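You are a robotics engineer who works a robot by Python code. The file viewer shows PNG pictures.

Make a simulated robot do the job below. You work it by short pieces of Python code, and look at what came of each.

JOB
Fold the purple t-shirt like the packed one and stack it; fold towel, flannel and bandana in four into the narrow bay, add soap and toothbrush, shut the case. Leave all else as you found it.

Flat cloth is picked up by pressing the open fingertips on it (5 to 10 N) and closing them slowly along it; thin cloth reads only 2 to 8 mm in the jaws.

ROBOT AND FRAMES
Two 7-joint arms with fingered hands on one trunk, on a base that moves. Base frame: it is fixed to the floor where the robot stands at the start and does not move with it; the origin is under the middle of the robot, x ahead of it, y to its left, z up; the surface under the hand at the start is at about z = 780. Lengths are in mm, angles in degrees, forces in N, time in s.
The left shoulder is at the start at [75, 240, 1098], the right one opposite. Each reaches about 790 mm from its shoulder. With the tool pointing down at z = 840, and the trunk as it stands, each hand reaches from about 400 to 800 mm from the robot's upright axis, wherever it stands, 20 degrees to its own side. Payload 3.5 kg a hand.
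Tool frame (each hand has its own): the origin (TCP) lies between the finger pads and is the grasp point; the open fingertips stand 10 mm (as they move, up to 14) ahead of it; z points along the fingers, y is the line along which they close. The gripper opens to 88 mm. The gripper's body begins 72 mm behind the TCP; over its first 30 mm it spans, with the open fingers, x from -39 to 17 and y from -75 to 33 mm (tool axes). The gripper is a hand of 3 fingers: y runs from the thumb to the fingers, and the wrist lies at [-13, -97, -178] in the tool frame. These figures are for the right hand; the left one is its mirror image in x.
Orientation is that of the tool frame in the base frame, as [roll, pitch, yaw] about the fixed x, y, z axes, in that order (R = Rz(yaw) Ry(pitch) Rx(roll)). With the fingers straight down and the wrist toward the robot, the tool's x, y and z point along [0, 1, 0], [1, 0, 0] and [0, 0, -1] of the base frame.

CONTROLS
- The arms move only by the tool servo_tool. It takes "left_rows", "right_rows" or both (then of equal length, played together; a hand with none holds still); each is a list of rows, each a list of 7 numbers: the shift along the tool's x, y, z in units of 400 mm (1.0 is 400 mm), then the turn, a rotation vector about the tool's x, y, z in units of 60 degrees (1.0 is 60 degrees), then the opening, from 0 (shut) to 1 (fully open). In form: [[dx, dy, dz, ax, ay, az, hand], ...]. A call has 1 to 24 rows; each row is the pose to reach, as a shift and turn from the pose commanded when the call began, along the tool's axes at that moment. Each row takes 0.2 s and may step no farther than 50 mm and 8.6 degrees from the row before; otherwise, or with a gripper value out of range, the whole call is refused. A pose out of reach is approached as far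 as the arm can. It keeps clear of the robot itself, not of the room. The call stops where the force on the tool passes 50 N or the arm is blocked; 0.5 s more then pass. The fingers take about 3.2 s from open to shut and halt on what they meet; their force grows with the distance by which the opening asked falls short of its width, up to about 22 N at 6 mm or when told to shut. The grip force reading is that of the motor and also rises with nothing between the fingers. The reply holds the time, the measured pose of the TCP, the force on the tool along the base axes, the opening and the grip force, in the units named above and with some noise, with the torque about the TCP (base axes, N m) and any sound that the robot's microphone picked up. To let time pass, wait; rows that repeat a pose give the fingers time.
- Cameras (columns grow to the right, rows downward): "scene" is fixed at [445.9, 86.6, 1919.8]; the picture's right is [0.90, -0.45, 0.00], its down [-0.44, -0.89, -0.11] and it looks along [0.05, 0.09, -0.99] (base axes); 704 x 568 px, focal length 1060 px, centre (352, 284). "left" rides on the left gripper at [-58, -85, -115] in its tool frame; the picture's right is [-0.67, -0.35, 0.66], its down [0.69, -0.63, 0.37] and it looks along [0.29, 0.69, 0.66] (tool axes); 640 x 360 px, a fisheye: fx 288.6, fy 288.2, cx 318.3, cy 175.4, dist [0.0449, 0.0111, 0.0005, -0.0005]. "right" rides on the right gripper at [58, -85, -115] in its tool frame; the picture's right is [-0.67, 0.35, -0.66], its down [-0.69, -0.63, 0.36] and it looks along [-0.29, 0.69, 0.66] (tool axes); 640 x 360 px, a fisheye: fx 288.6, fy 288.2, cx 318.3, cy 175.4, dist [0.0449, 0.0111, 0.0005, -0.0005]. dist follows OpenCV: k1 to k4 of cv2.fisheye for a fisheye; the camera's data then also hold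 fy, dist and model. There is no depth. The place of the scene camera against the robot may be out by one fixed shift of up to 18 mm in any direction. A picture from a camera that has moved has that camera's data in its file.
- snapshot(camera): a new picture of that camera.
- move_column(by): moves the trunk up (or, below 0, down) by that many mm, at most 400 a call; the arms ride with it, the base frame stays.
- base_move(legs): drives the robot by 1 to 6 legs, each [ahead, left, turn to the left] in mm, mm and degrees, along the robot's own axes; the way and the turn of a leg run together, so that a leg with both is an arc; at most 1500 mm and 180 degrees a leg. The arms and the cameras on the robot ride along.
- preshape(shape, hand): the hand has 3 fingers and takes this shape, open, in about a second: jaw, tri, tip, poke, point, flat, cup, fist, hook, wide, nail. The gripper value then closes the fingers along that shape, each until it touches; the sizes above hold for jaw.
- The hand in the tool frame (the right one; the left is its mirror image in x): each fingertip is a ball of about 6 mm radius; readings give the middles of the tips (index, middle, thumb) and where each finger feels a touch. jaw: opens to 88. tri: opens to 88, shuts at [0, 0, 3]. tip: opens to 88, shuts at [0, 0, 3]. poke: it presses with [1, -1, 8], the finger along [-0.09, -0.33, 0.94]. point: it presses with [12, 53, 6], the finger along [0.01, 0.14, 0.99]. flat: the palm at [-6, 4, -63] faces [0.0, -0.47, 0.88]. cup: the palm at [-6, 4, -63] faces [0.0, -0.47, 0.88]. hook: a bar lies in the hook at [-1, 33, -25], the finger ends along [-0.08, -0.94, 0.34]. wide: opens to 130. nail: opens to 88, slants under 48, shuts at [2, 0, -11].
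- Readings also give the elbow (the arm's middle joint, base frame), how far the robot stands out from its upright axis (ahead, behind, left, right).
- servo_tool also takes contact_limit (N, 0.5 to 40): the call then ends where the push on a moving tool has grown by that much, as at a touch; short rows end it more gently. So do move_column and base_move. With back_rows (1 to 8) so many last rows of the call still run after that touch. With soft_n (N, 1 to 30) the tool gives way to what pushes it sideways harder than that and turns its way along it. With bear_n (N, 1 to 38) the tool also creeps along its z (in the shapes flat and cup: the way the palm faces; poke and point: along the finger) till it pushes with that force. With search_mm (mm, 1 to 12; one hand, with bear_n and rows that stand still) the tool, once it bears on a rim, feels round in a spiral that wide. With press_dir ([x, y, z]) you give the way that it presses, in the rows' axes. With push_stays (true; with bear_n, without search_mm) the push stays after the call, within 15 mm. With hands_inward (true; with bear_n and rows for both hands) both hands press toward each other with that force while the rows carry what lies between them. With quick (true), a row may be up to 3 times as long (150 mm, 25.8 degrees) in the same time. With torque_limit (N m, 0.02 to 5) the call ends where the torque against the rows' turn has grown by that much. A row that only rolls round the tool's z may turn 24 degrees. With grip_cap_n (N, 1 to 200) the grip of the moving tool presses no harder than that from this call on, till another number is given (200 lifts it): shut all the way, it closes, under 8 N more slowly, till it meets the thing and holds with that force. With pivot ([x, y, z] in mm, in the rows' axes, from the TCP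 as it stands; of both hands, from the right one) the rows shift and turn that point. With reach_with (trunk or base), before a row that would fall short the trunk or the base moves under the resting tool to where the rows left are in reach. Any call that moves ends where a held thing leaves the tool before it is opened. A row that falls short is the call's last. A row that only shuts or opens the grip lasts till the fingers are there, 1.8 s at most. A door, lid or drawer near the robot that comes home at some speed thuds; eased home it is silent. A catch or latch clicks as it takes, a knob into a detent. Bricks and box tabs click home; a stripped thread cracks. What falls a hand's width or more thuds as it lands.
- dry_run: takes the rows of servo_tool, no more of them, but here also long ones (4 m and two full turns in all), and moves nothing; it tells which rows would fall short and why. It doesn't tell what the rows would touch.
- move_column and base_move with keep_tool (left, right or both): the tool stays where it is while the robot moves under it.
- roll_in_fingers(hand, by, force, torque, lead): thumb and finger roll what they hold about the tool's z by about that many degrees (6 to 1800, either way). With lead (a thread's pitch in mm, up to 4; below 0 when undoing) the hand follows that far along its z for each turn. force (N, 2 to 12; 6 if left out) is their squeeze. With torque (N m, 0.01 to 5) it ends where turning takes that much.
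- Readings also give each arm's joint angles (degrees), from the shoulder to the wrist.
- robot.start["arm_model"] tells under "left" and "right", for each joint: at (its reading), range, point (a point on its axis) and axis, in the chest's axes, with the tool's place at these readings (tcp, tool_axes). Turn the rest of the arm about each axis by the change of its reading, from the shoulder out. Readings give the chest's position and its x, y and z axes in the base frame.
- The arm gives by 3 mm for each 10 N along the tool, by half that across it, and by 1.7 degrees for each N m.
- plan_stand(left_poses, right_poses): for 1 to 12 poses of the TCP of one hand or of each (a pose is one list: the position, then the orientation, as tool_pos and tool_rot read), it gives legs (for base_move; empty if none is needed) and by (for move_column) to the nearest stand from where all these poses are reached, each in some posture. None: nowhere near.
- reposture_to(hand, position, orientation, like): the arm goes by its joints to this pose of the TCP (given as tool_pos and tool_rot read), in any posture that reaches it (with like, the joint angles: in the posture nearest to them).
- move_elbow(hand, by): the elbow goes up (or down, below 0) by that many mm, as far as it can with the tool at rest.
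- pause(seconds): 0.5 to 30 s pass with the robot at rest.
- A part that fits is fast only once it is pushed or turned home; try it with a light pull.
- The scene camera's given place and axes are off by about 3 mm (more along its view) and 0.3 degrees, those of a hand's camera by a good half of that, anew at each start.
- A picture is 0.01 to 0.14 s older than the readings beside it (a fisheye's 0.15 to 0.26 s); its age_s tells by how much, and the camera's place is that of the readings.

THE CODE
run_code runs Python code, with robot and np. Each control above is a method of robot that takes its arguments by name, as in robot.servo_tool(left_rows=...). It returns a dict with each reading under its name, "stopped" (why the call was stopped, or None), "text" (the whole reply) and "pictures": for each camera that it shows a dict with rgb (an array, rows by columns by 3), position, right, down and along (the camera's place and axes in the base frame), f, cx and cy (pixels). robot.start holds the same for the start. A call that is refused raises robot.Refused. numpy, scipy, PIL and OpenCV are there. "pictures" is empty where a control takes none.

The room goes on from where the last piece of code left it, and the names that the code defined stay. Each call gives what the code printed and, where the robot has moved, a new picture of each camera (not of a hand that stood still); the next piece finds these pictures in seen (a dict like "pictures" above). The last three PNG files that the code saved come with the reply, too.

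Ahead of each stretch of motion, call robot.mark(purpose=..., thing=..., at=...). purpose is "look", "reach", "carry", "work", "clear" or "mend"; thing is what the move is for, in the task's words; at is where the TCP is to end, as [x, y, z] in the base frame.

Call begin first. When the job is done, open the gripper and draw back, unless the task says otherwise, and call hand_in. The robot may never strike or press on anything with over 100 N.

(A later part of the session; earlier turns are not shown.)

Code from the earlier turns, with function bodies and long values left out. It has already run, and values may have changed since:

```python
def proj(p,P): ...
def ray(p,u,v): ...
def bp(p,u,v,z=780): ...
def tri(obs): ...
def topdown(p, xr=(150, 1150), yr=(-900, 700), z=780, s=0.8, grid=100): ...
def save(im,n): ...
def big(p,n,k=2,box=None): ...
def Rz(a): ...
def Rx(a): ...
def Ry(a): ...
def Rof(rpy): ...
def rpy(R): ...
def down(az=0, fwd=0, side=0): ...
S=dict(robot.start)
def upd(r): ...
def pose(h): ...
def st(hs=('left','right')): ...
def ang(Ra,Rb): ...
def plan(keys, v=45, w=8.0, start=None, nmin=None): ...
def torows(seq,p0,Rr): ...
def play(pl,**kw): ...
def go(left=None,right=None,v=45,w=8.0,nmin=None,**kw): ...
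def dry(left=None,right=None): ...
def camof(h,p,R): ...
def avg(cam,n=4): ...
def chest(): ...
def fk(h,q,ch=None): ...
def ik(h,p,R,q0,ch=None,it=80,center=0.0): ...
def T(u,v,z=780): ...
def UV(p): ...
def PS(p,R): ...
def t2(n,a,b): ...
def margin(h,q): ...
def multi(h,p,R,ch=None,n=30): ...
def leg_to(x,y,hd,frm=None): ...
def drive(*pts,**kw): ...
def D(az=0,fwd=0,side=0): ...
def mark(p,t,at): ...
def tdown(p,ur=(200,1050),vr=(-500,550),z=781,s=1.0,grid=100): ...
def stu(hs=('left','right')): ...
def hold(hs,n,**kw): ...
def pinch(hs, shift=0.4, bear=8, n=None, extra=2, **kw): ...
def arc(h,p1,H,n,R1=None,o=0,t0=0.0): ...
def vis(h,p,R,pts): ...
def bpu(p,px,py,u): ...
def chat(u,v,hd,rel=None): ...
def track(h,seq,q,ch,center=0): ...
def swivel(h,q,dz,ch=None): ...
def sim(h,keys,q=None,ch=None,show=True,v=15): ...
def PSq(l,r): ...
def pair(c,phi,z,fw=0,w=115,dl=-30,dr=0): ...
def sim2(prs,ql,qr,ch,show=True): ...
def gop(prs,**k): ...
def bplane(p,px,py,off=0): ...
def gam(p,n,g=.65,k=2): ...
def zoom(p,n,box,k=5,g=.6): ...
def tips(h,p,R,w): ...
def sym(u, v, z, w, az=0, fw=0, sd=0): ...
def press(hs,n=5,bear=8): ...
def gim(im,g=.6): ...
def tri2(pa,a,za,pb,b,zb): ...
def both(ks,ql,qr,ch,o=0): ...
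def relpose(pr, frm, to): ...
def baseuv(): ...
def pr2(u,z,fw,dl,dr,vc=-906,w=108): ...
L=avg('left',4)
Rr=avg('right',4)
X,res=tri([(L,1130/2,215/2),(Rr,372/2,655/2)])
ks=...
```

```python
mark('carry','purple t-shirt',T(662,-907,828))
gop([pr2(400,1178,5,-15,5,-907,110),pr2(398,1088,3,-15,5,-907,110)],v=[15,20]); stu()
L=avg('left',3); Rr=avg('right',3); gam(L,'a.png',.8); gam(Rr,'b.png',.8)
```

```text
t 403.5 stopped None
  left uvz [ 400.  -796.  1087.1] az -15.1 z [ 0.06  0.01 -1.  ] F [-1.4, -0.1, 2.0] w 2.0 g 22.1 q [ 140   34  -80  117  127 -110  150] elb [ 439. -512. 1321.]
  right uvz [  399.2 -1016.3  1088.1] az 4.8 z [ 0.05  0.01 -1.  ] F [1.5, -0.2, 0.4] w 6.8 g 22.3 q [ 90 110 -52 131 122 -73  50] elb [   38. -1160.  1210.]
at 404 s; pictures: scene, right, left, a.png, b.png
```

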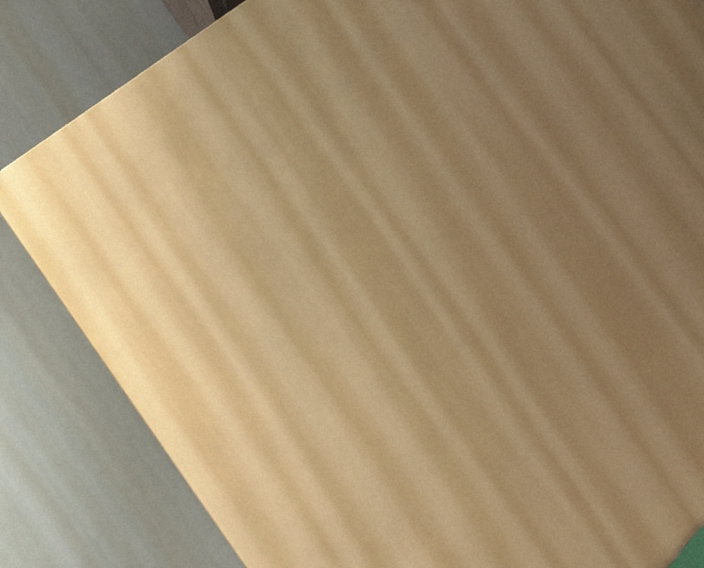

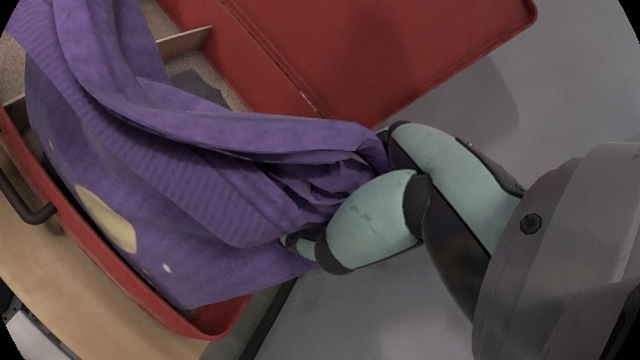

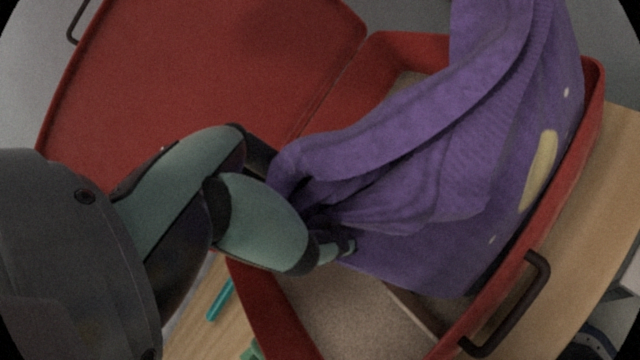

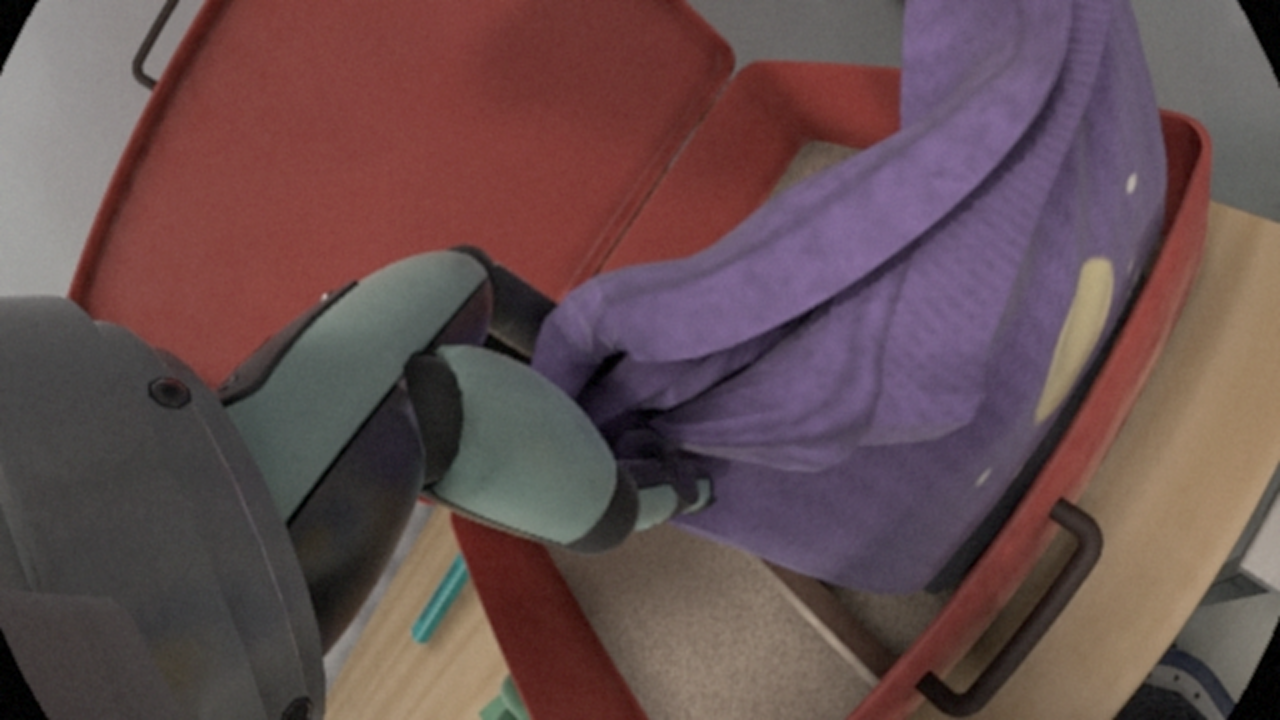

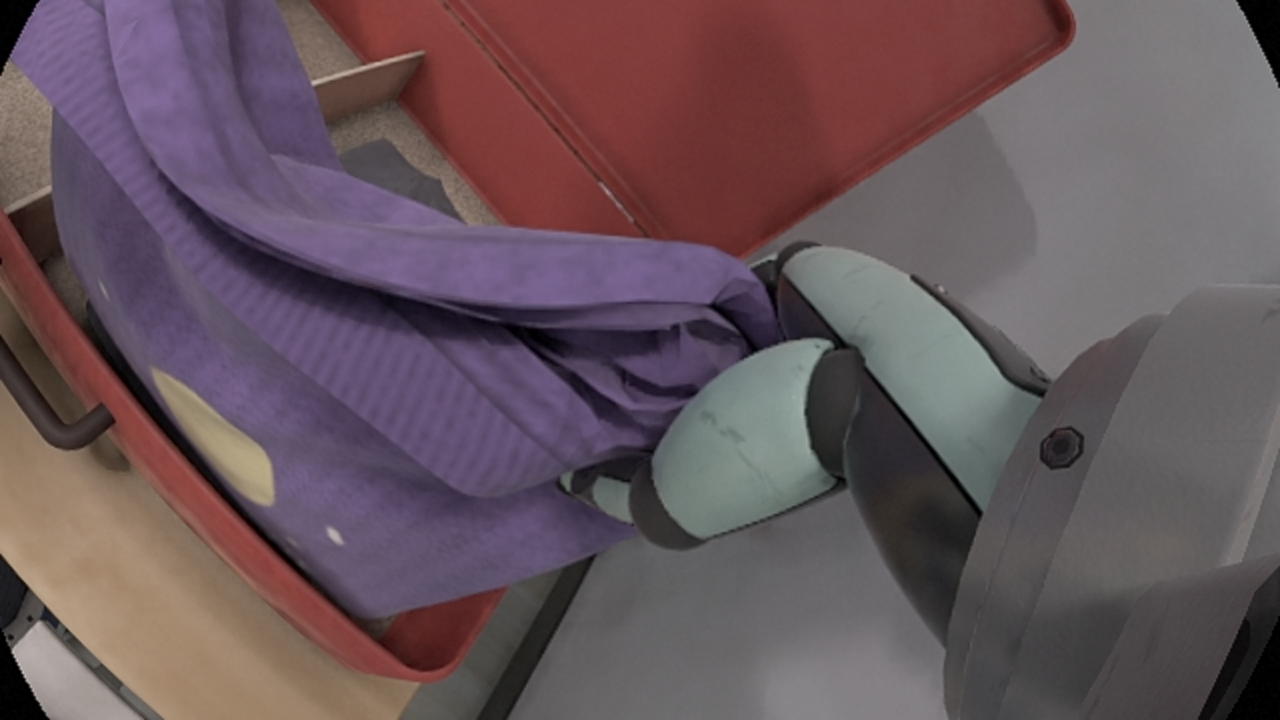

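```python
print(UV(bp(L,450,296,823)).round(),UV(bp(Rr,186,309,823)).round())
gop([pr2(403,1070,2,-15,5,-907,110),pr2(535,945,-10,-12,4,-907,110),pr2(655,835,-20,-10,3,-907,110)],v=[18,22,20]); stu()
L=avg('left',3); Rr=avg('right',3); gam(L,'a.png',.7); gam(Rr,'b.png',.7)
```

```text
[ 408. -766.  823.] [  388. -1055.   823.]
t 411.9 stopped None
  left uvz [ 652.7 -796.1  834.9] az -10.6 z [-0.34 -0.05 -0.94] F [-1.5, -1.6, 2.4] w 2.0 g 21.8 q [ 93  28 -78  67  98 -86  94] elb [ 522. -500. 1077.]
  right uvz [  653.8 -1016.4   834.7] az 3.4 z [-0.34 -0.06 -0.94] F [0.7, -0.4, 1.1] w 6.5 g 22.1 q [ 86  41 -68  51 106 -80  30] elb [  336. -1053.  1067.]
at 412 s; pictures: scene, right, left, a.png, b.png
```

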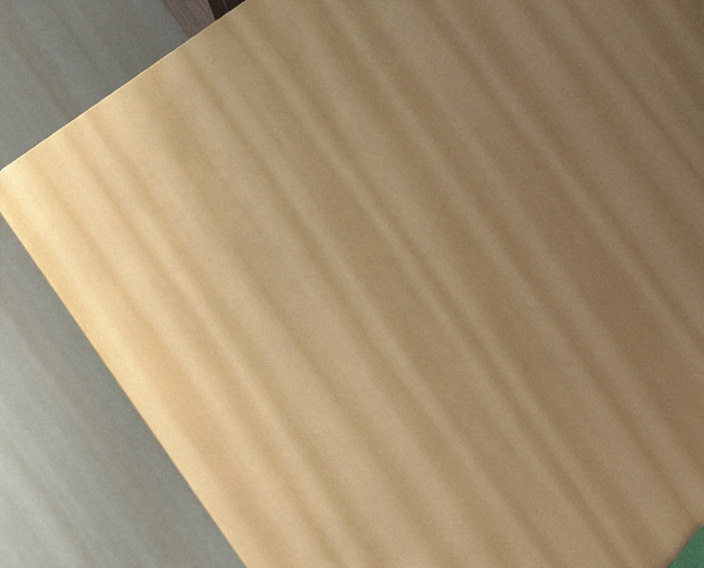

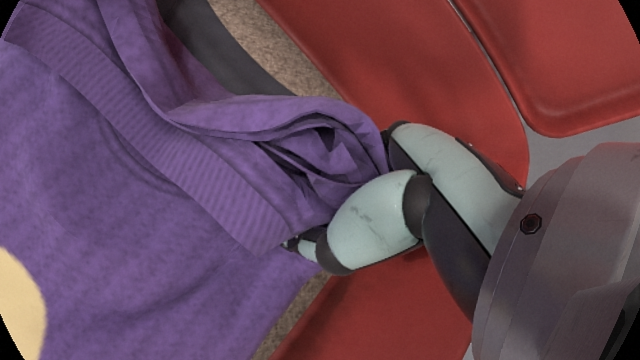

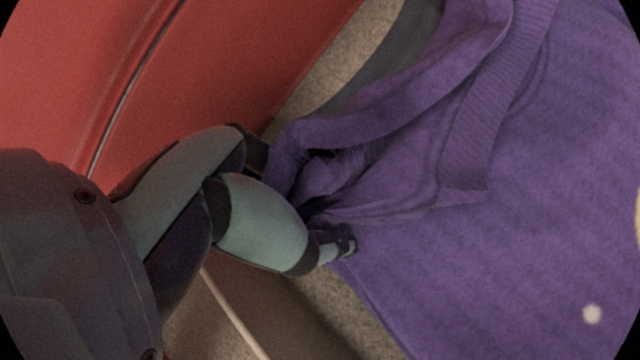

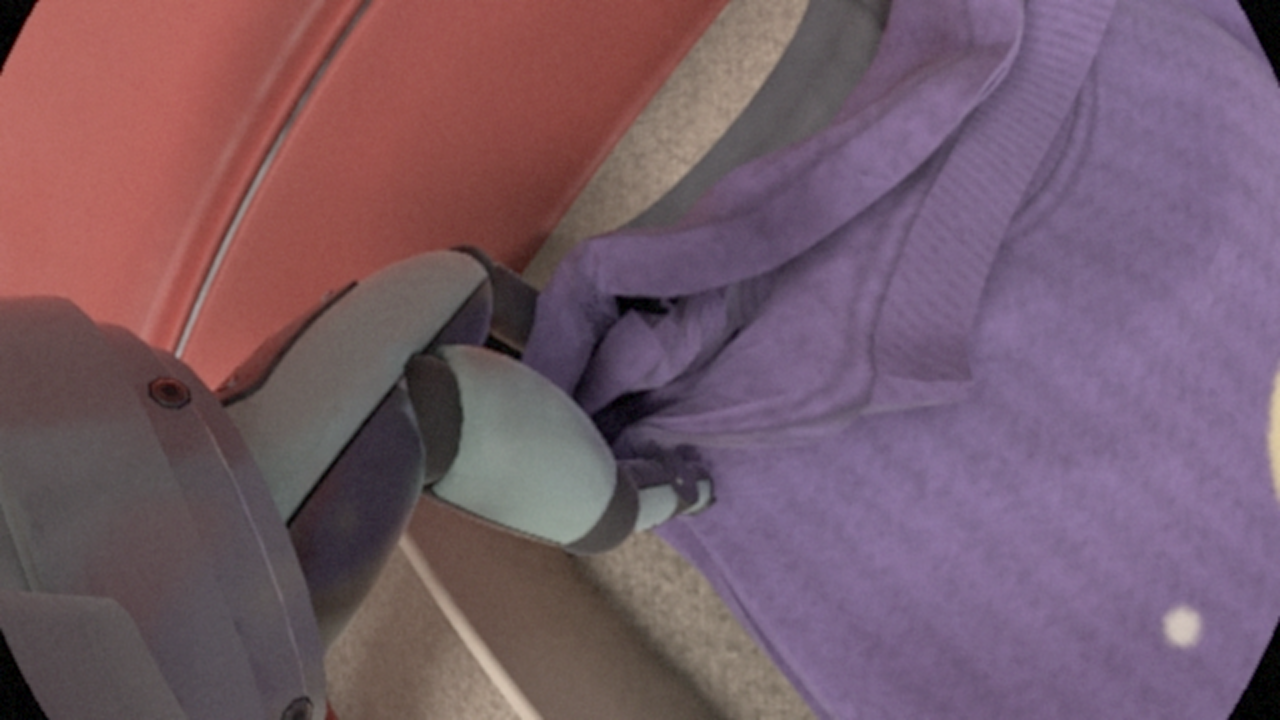

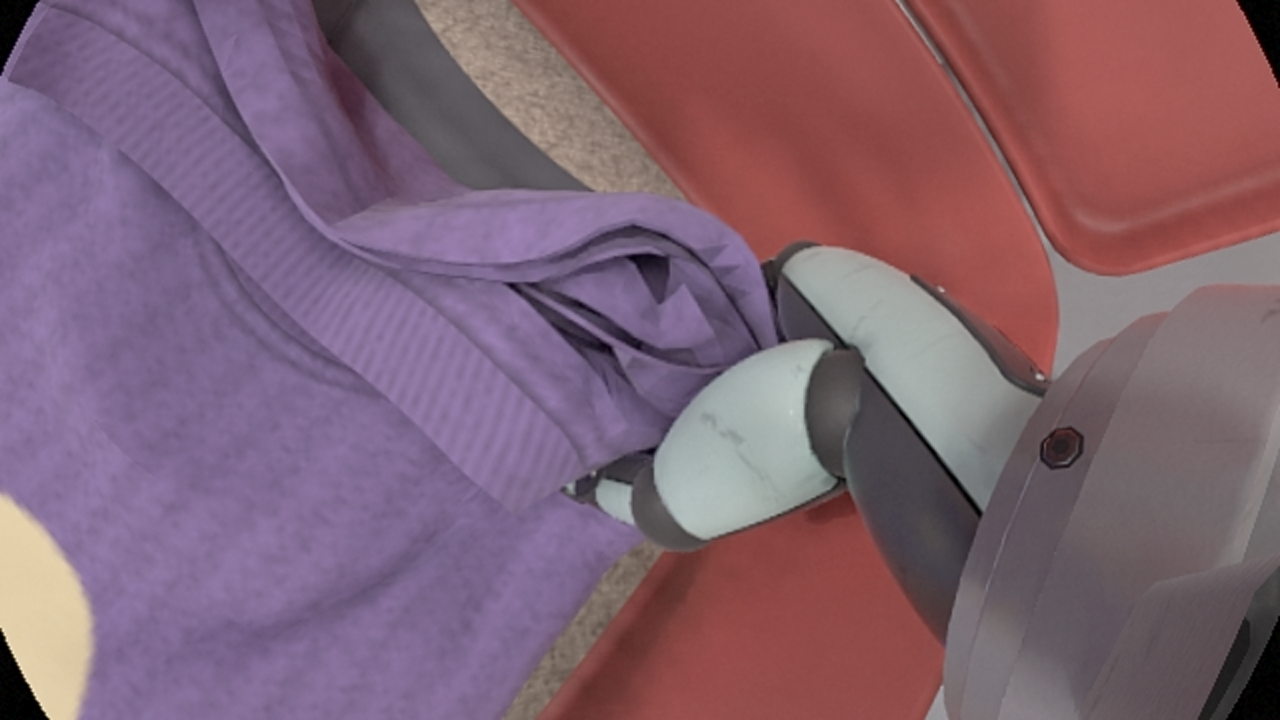

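```python
save(gim(tdown(L,(350,820),(-1120,-700),822,2,50),.8),'a.png'); save(gim(tdown(Rr,(350,820),(-1120,-700),822,2,50),.8),'b.png')
for n,a,b in [('Lcollar',(970,378),(10,78)),('moon',(1272,420),(0,492))]:
    X,res=tri([(L,a[0]/2,a[1]/2),(Rr,b[0]/2,b[1]/2)]); print(n,UV(X).round(),res)
```

```text
Lcollar [ 606. -856.  858.] [0.6 0.6]
moon [ 532. -907.  811.] [1.2 1.2]
at 412 s; pictures: a.png, b.png
```

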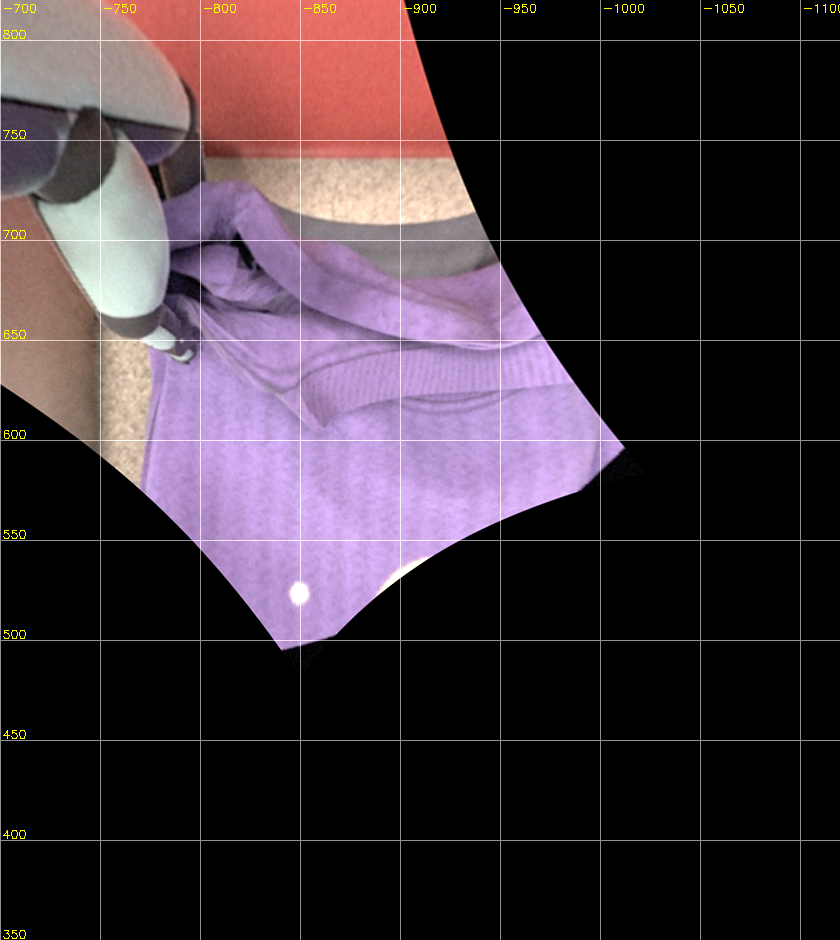

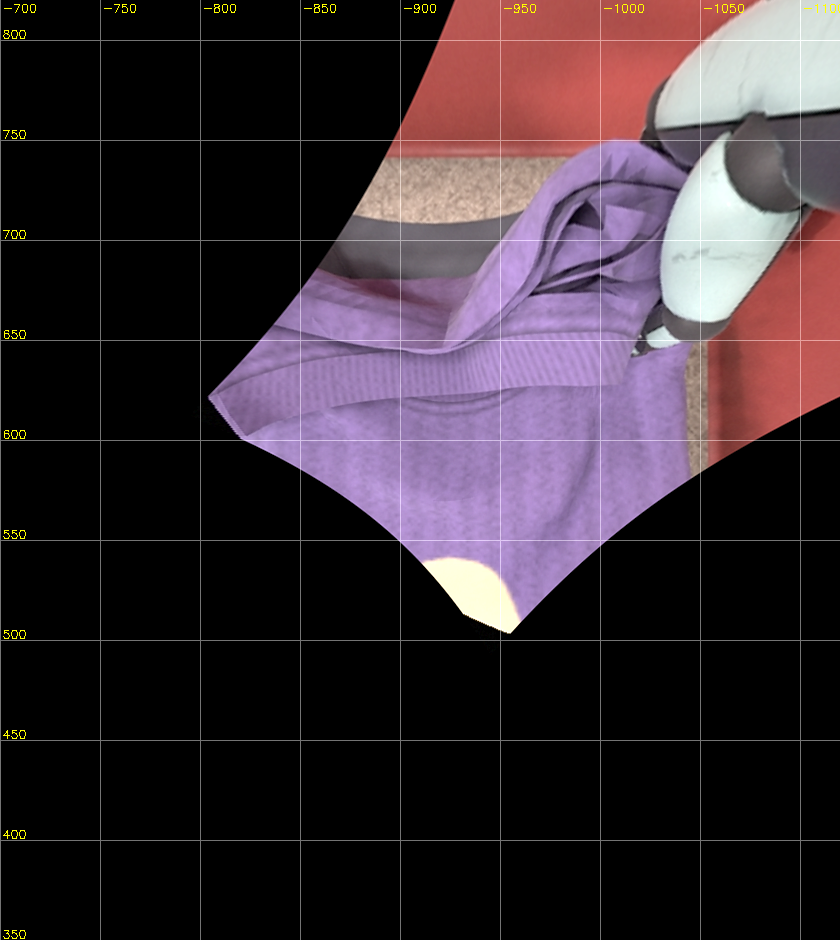

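```python
gop([pr2(660,823,-16,-10,3,-907,110)],v=12)
mark('clear','purple t-shirt',T(700,-907,905))
ks=[pr2(686,824,-3,-10,3,-907,110),pr2(706,850,6,-10,3,-907,110),pr2(708,915,8,-10,3,-907,110)]
go(left=[k[0]+(.5,) for k in ks],right=[k[1]+(.5,) for k in ks],v=[20,14,22],nmin=[8,3,3]); stu()
L=avg('left',3); Rr=avg('right',3); gam(L,'a.png',.7); gam(Rr,'b.png',.7)
```

```text
t 416.6 stopped None
  left uvz [ 708.3 -797.5  914. ] az -10.0 z [ 0.14  0.03 -0.99] F [-0.6, -1.8, 1.8] w 43.5 g 0.0 q [100  32 -83  79  75 -87 109] elb [ 525. -488. 1121.]
  right uvz [  707.8 -1016.6   913.4] az 2.9 z [ 0.14  0.02 -0.99] F [1.9, -0.6, -0.1] w 42.2 g 0.1 q [ 85  51 -65  70  84 -54  36] elb [  302. -1096.  1084.]
at 417 s; pictures: scene, right, left, a.png, b.png
```

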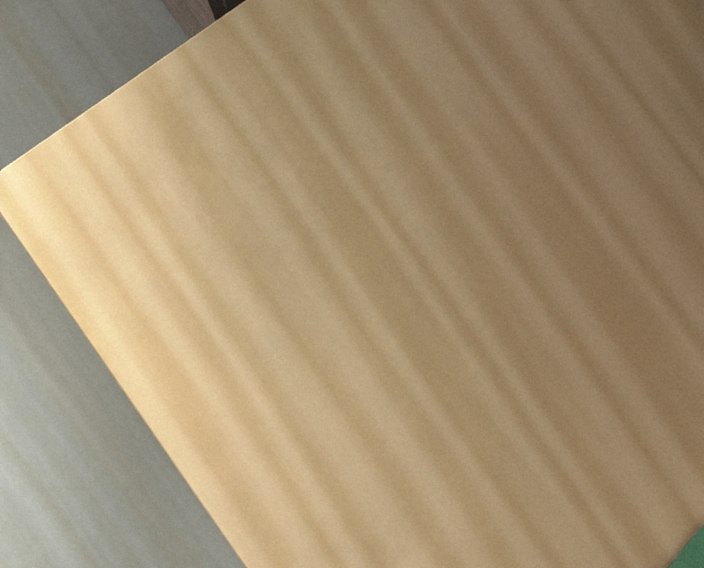

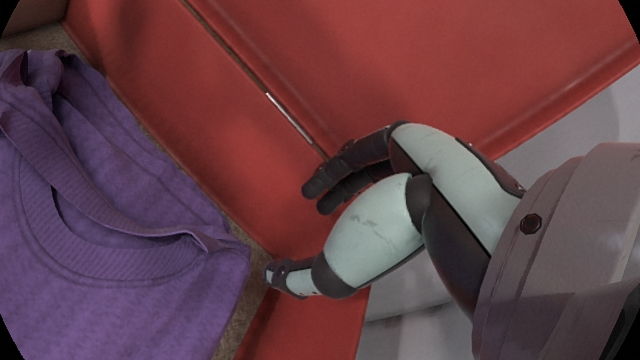

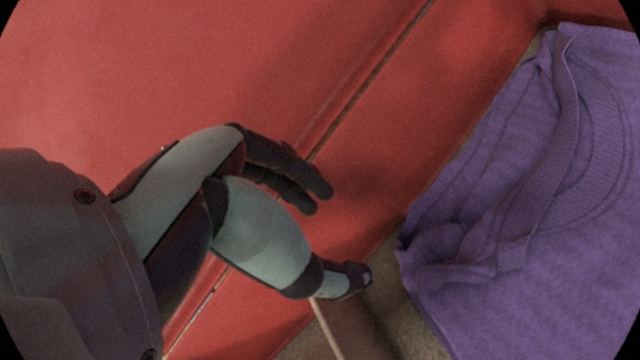

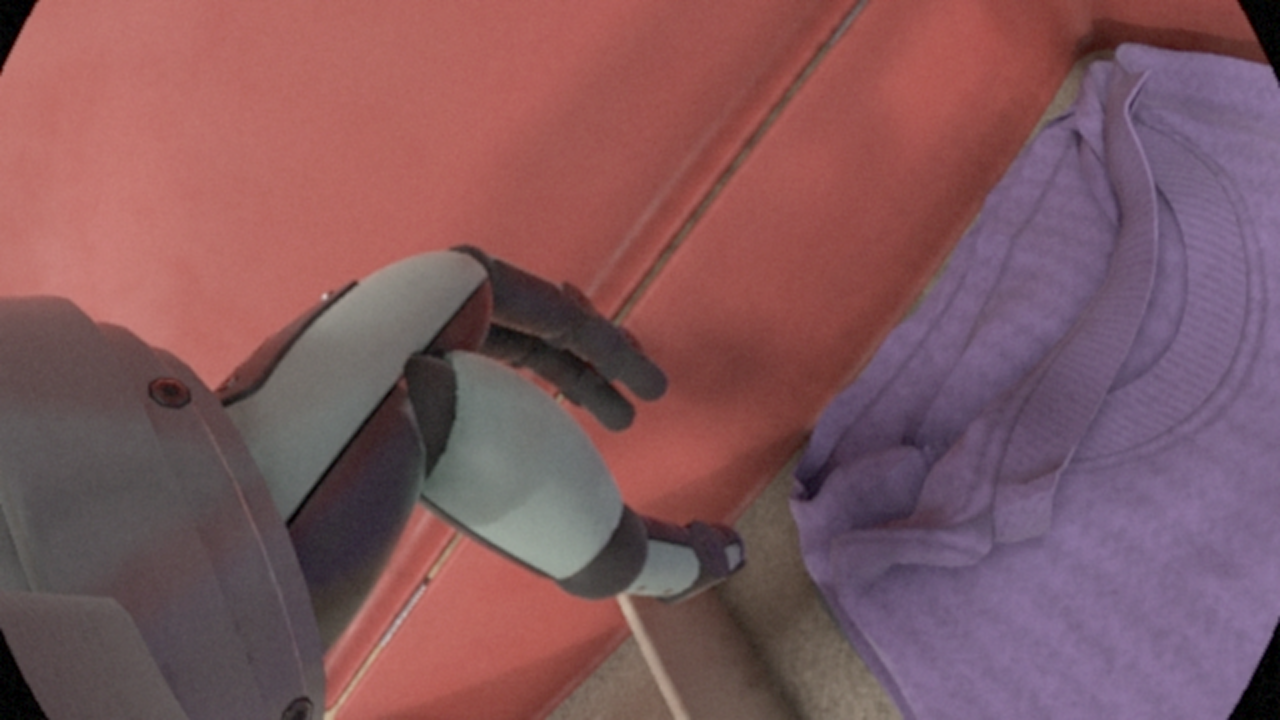

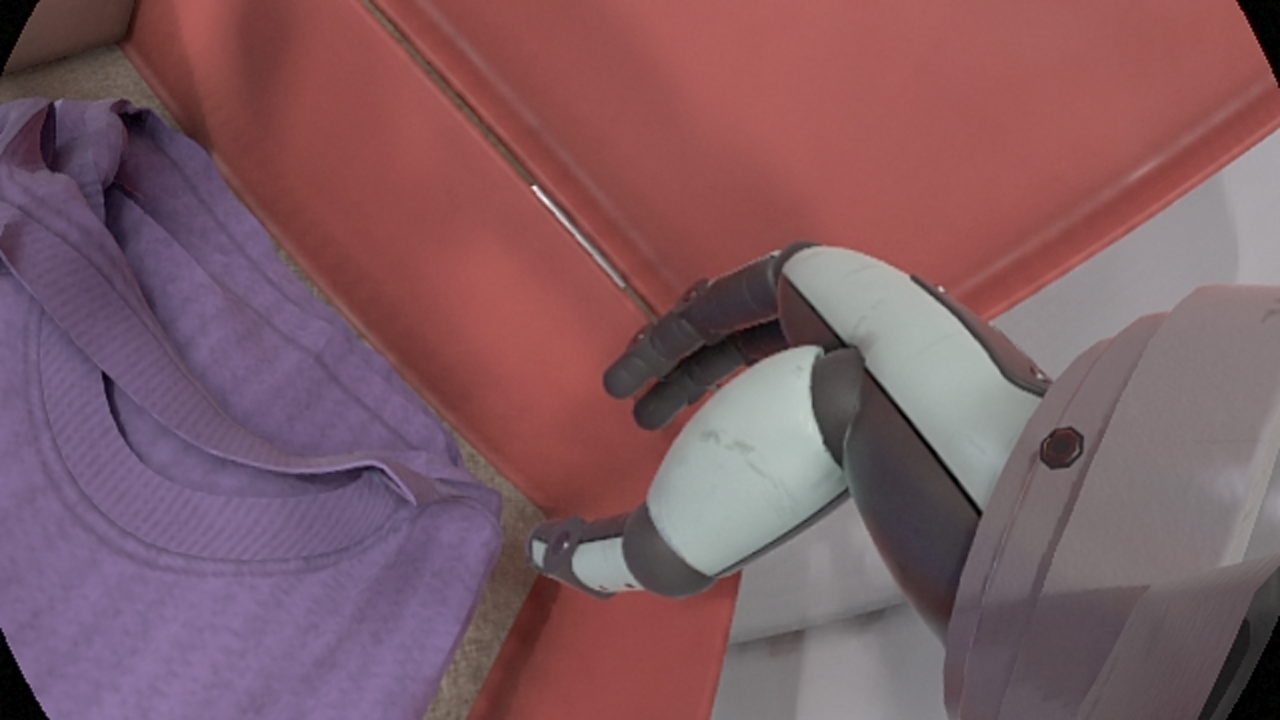

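```python
for n,a,b in [('Lcollar',(1052,535),(2,232)),('Rcollar',(1147,72),(415,502)),('Lsh',(835,550),(48,104)),('hemL',(795,497),(122,102)),('neck',(1112,390),(105,375))]:
    X,res=tri([(L,a[0]/2,a[1]/2),(Rr,b[0]/2,b[1]/2)]); print(n,UV(X).round(),res)
save(gim(tdown(L,(520,820),(-1120,-700),812,2.3,50),.8),'a.png'); save(gim(tdown(Rr,(520,820),(-1120,-700),812,2.3,50),.8),'b.png')
```

```text
Lcollar [ 648. -848.  844.] [6.7 6.7]
Rcollar [ 691. -993.  857.] [0.1 0.1]
Lsh [ 697. -796.  832.] [0.7 0.7]
hemL [ 734. -795.  818.] [0.1 0.1]
neck [ 660. -896.  823.] [0.7 0.7]
at 417 s; pictures: a.png, b.png
```

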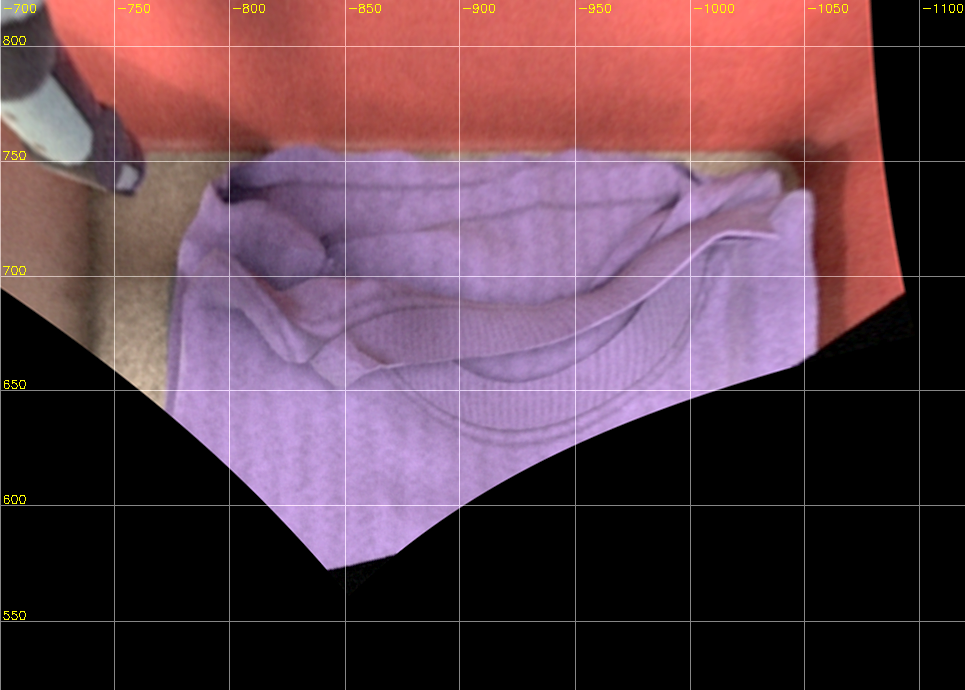

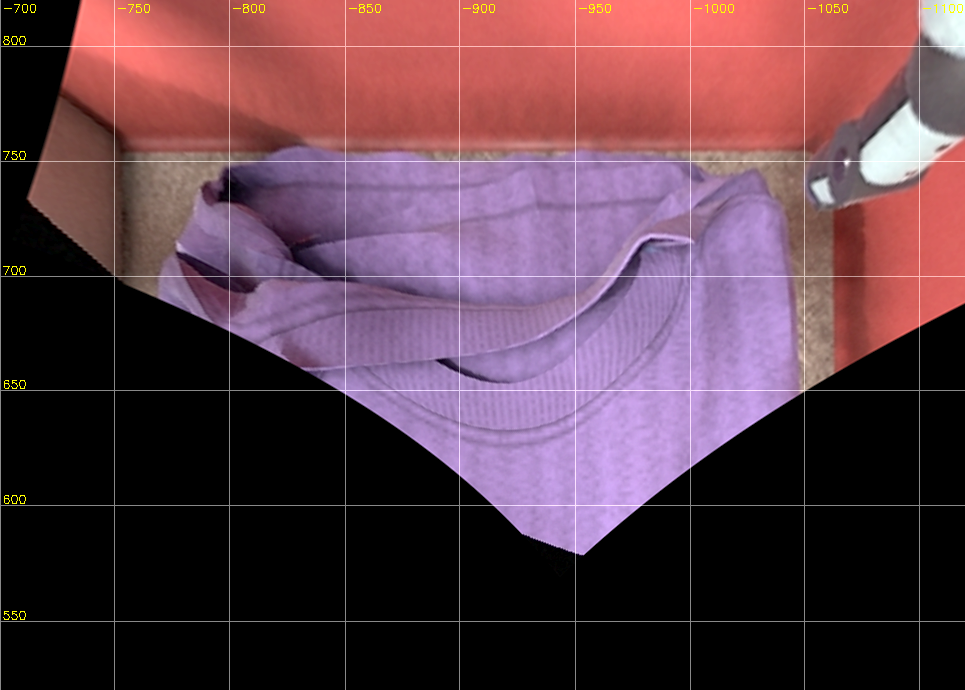

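```python
def k2(u,z,fw=12): return pr2(u,z,fw,-25,14,-916,72)
ks=[k2(625,895,8),k2(612,829,8),k2(742,827,14),k2(738,890,12)]
ql,qr=both(ks,S['left_joint angles'],S['right_joint angles'],None)
mark('work','purple t-shirt collar',T(742,-916,827))
go(left=[k[0]+(.08,) for k in ks],right=[k[1]+(.08,) for k in ks],v=[22,20,16,22]); stu()
L=avg('left',3); Rr=avg('right',3); gam(L,'a.png',.7); gam(Rr,'b.png',.7)
```

```text
left [ 625. -844.  895.] q [100.  29. -84.  88.  71. -86. 107.] err 0 elb [ 523. -509. 1112.] minz 1112 wr [ 518. -791. 1060.]
  left [ 612. -844.  829.] q [ 94.  25. -88.  87.  63. -83. 111.] err 0 elb [ 519. -516. 1073.] minz 1073 wr [ 505. -792.  994.]
  left [ 742. -844.  827.] q [ 94.  20. -88.  57.  56. -60.  88.] err 0 elb [ 509. -539. 1062.] minz 1062 wr [ 619. -792.  980.]
  left [ 738. -844.  890.] q [ 99.  24. -85.  62.  66. -66.  84.] err 0 elb [ 517. -528. 1099.] minz 1069 wr [ 620. -792. 1047.]
  right [ 625. -988.  895.] q [ 78.  63. -65.  94.  81. -51.  37.] err 0 elb [  248. -1141.  1080.] minz 1080 wr [  510. -1024.  1058.]
  right [ 612. -988.  829.] q [ 70.  61. -66.  94.  71. -45.  39.] err 0 elb [  240. -1140.  1046.] minz 1046 wr [  497. -1024.   992.]
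  right [ 742. -988.  827.] q [ 79.  38. -65.  52.  86. -35.   7.] err 0 elb [  329. -1054.  1027.] minz 1027 wr [  611. -1024.   978.]
  right [ 738. -988.  890.] q [ 84.  43. -65.  58.  90. -45.  13.] err 0 elb [  328. -1067.  1062.] minz 1034 wr [  612. -1024.  1045.]
STOPPED: stopped in row 21 (left hand): the held thing left the tool; the commanded pose is now the measured one
t 421.3 stopped stopped in row 21 (left hand): the held thing left the tool; the commanded pose is now the measured one
  left uvz [ 738.6 -844.   885.2] az -25.6 z [ 0.21  0.03 -0.98] F [-0.4, -1.4, 2.7] w 5.4 g 0.1 q [ 99  24 -85  63  65 -66  86] elb [ 515. -525. 1099.]
  right uvz [ 739.2 -988.3  885.2] az 14.3 z [ 0.21  0.03 -0.98] F [1.1, -0.5, 2.0] w 4.8 g 0.0 q [ 84  43 -65  59  88 -44  14] elb [  325. -1067.  1063.]
at 421 s; pictures: scene, right, left, a.png, b.png
```

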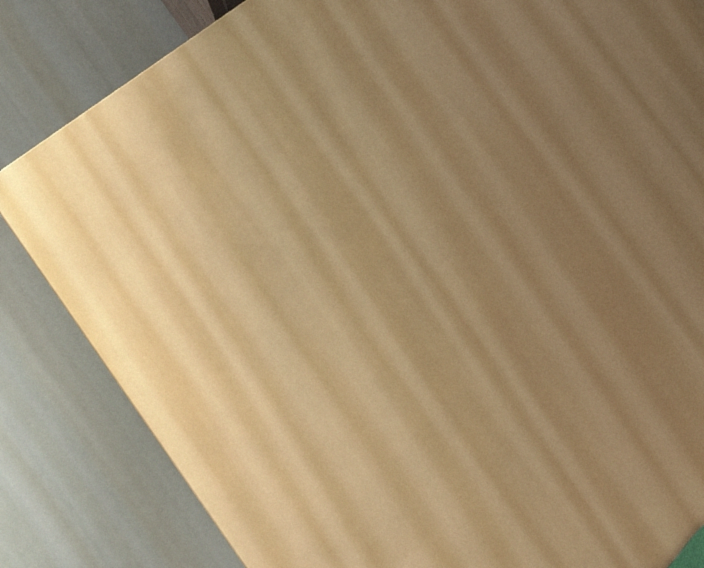

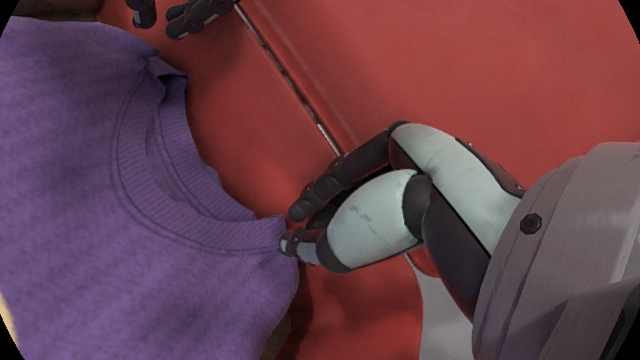

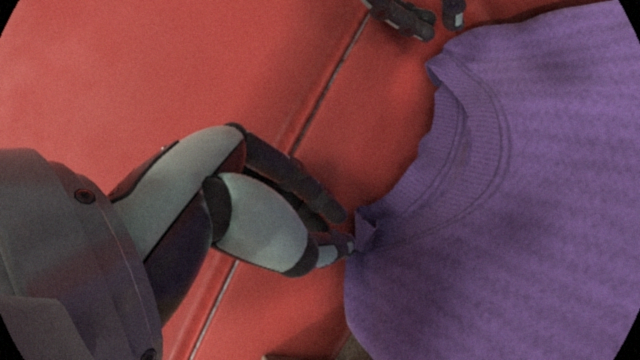

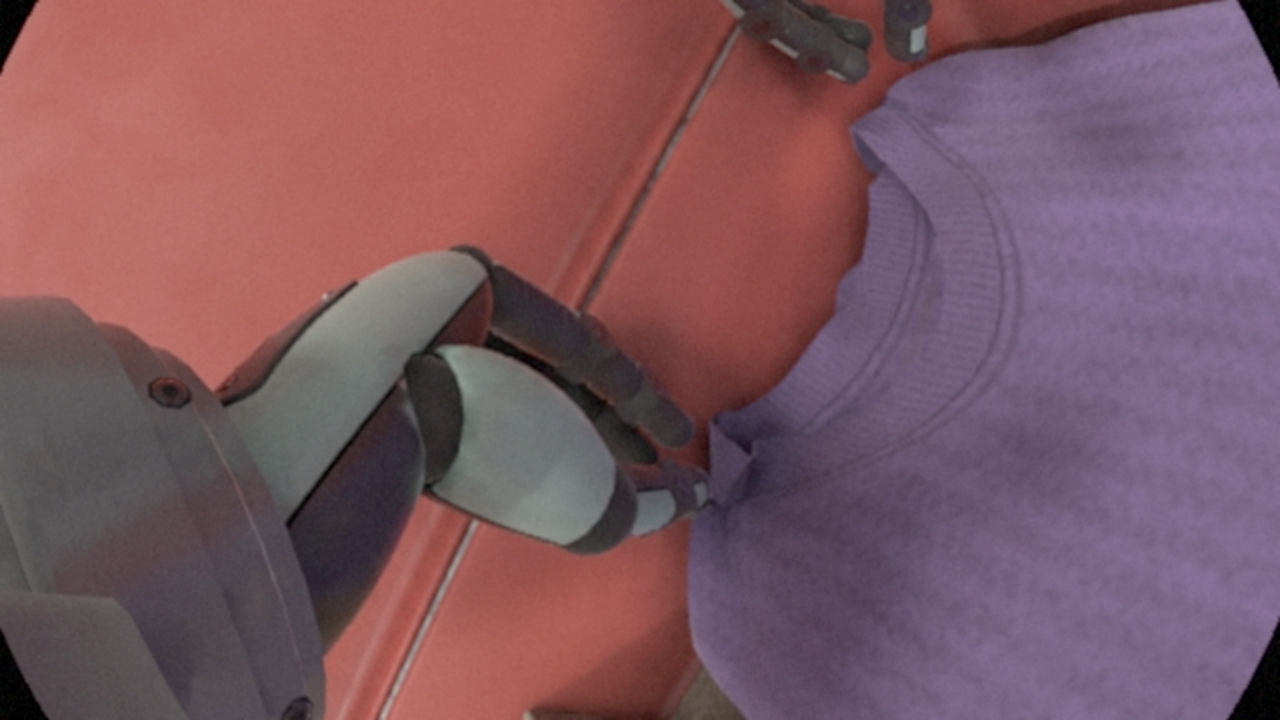

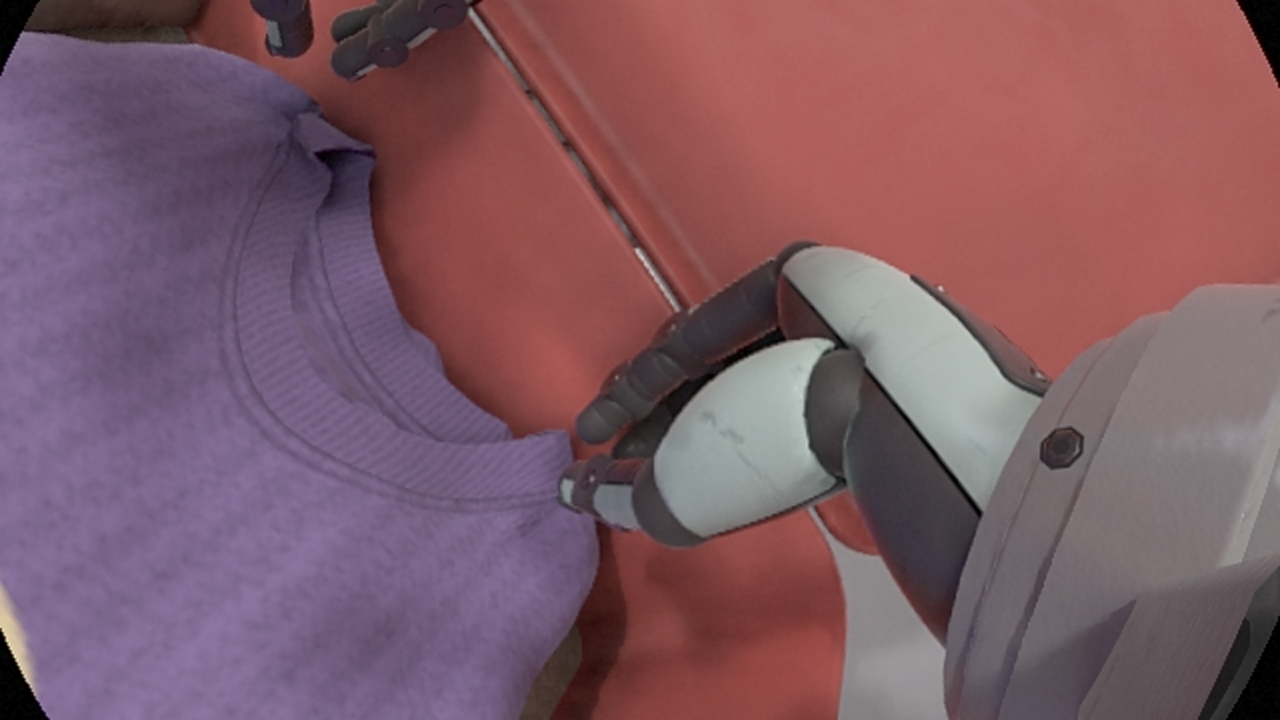

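```python
mark('clear','purple t-shirt',T(470,-907,1060))
ks=[pr2(700,960,8,-20,10,-912,85),pr2(470,1060,0,-10,5,-900,125)]
go(left=[k[0]+(.4,) for k in ks],right=[k[1]+(.4,) for k in ks],v=[25,38]); stu()
L=avg('left',4); Rr=avg('right',4)
save(gim(tdown(L,(330,820),(-1130,-680),812,2,50),.8),'a.png'); save(gim(tdown(Rr,(330,820),(-1130,-680),812,2,50),.8),'b.png')
```

```text
t 424.6 stopped None
  left uvz [ 467.6 -775.1 1060.7] az -10.0 z [ 0.  0. -1.] F [-0.3, -0.9, 2.6] w 33.7 g 0.1 q [ 132   40  -84  116  120 -107  145] elb [ 471. -479. 1292.]
  right uvz [  467.2 -1024.5  1061.3] az 4.8 z [ 0.01  0.   -1.  ] F [1.7, -0.3, 1.7] w 32.3 g 0.1 q [ 94  95 -61 119 115 -76  51] elb [  114. -1169.  1195.]
at 425 s; pictures: scene, right, left, a.png, b.png
```

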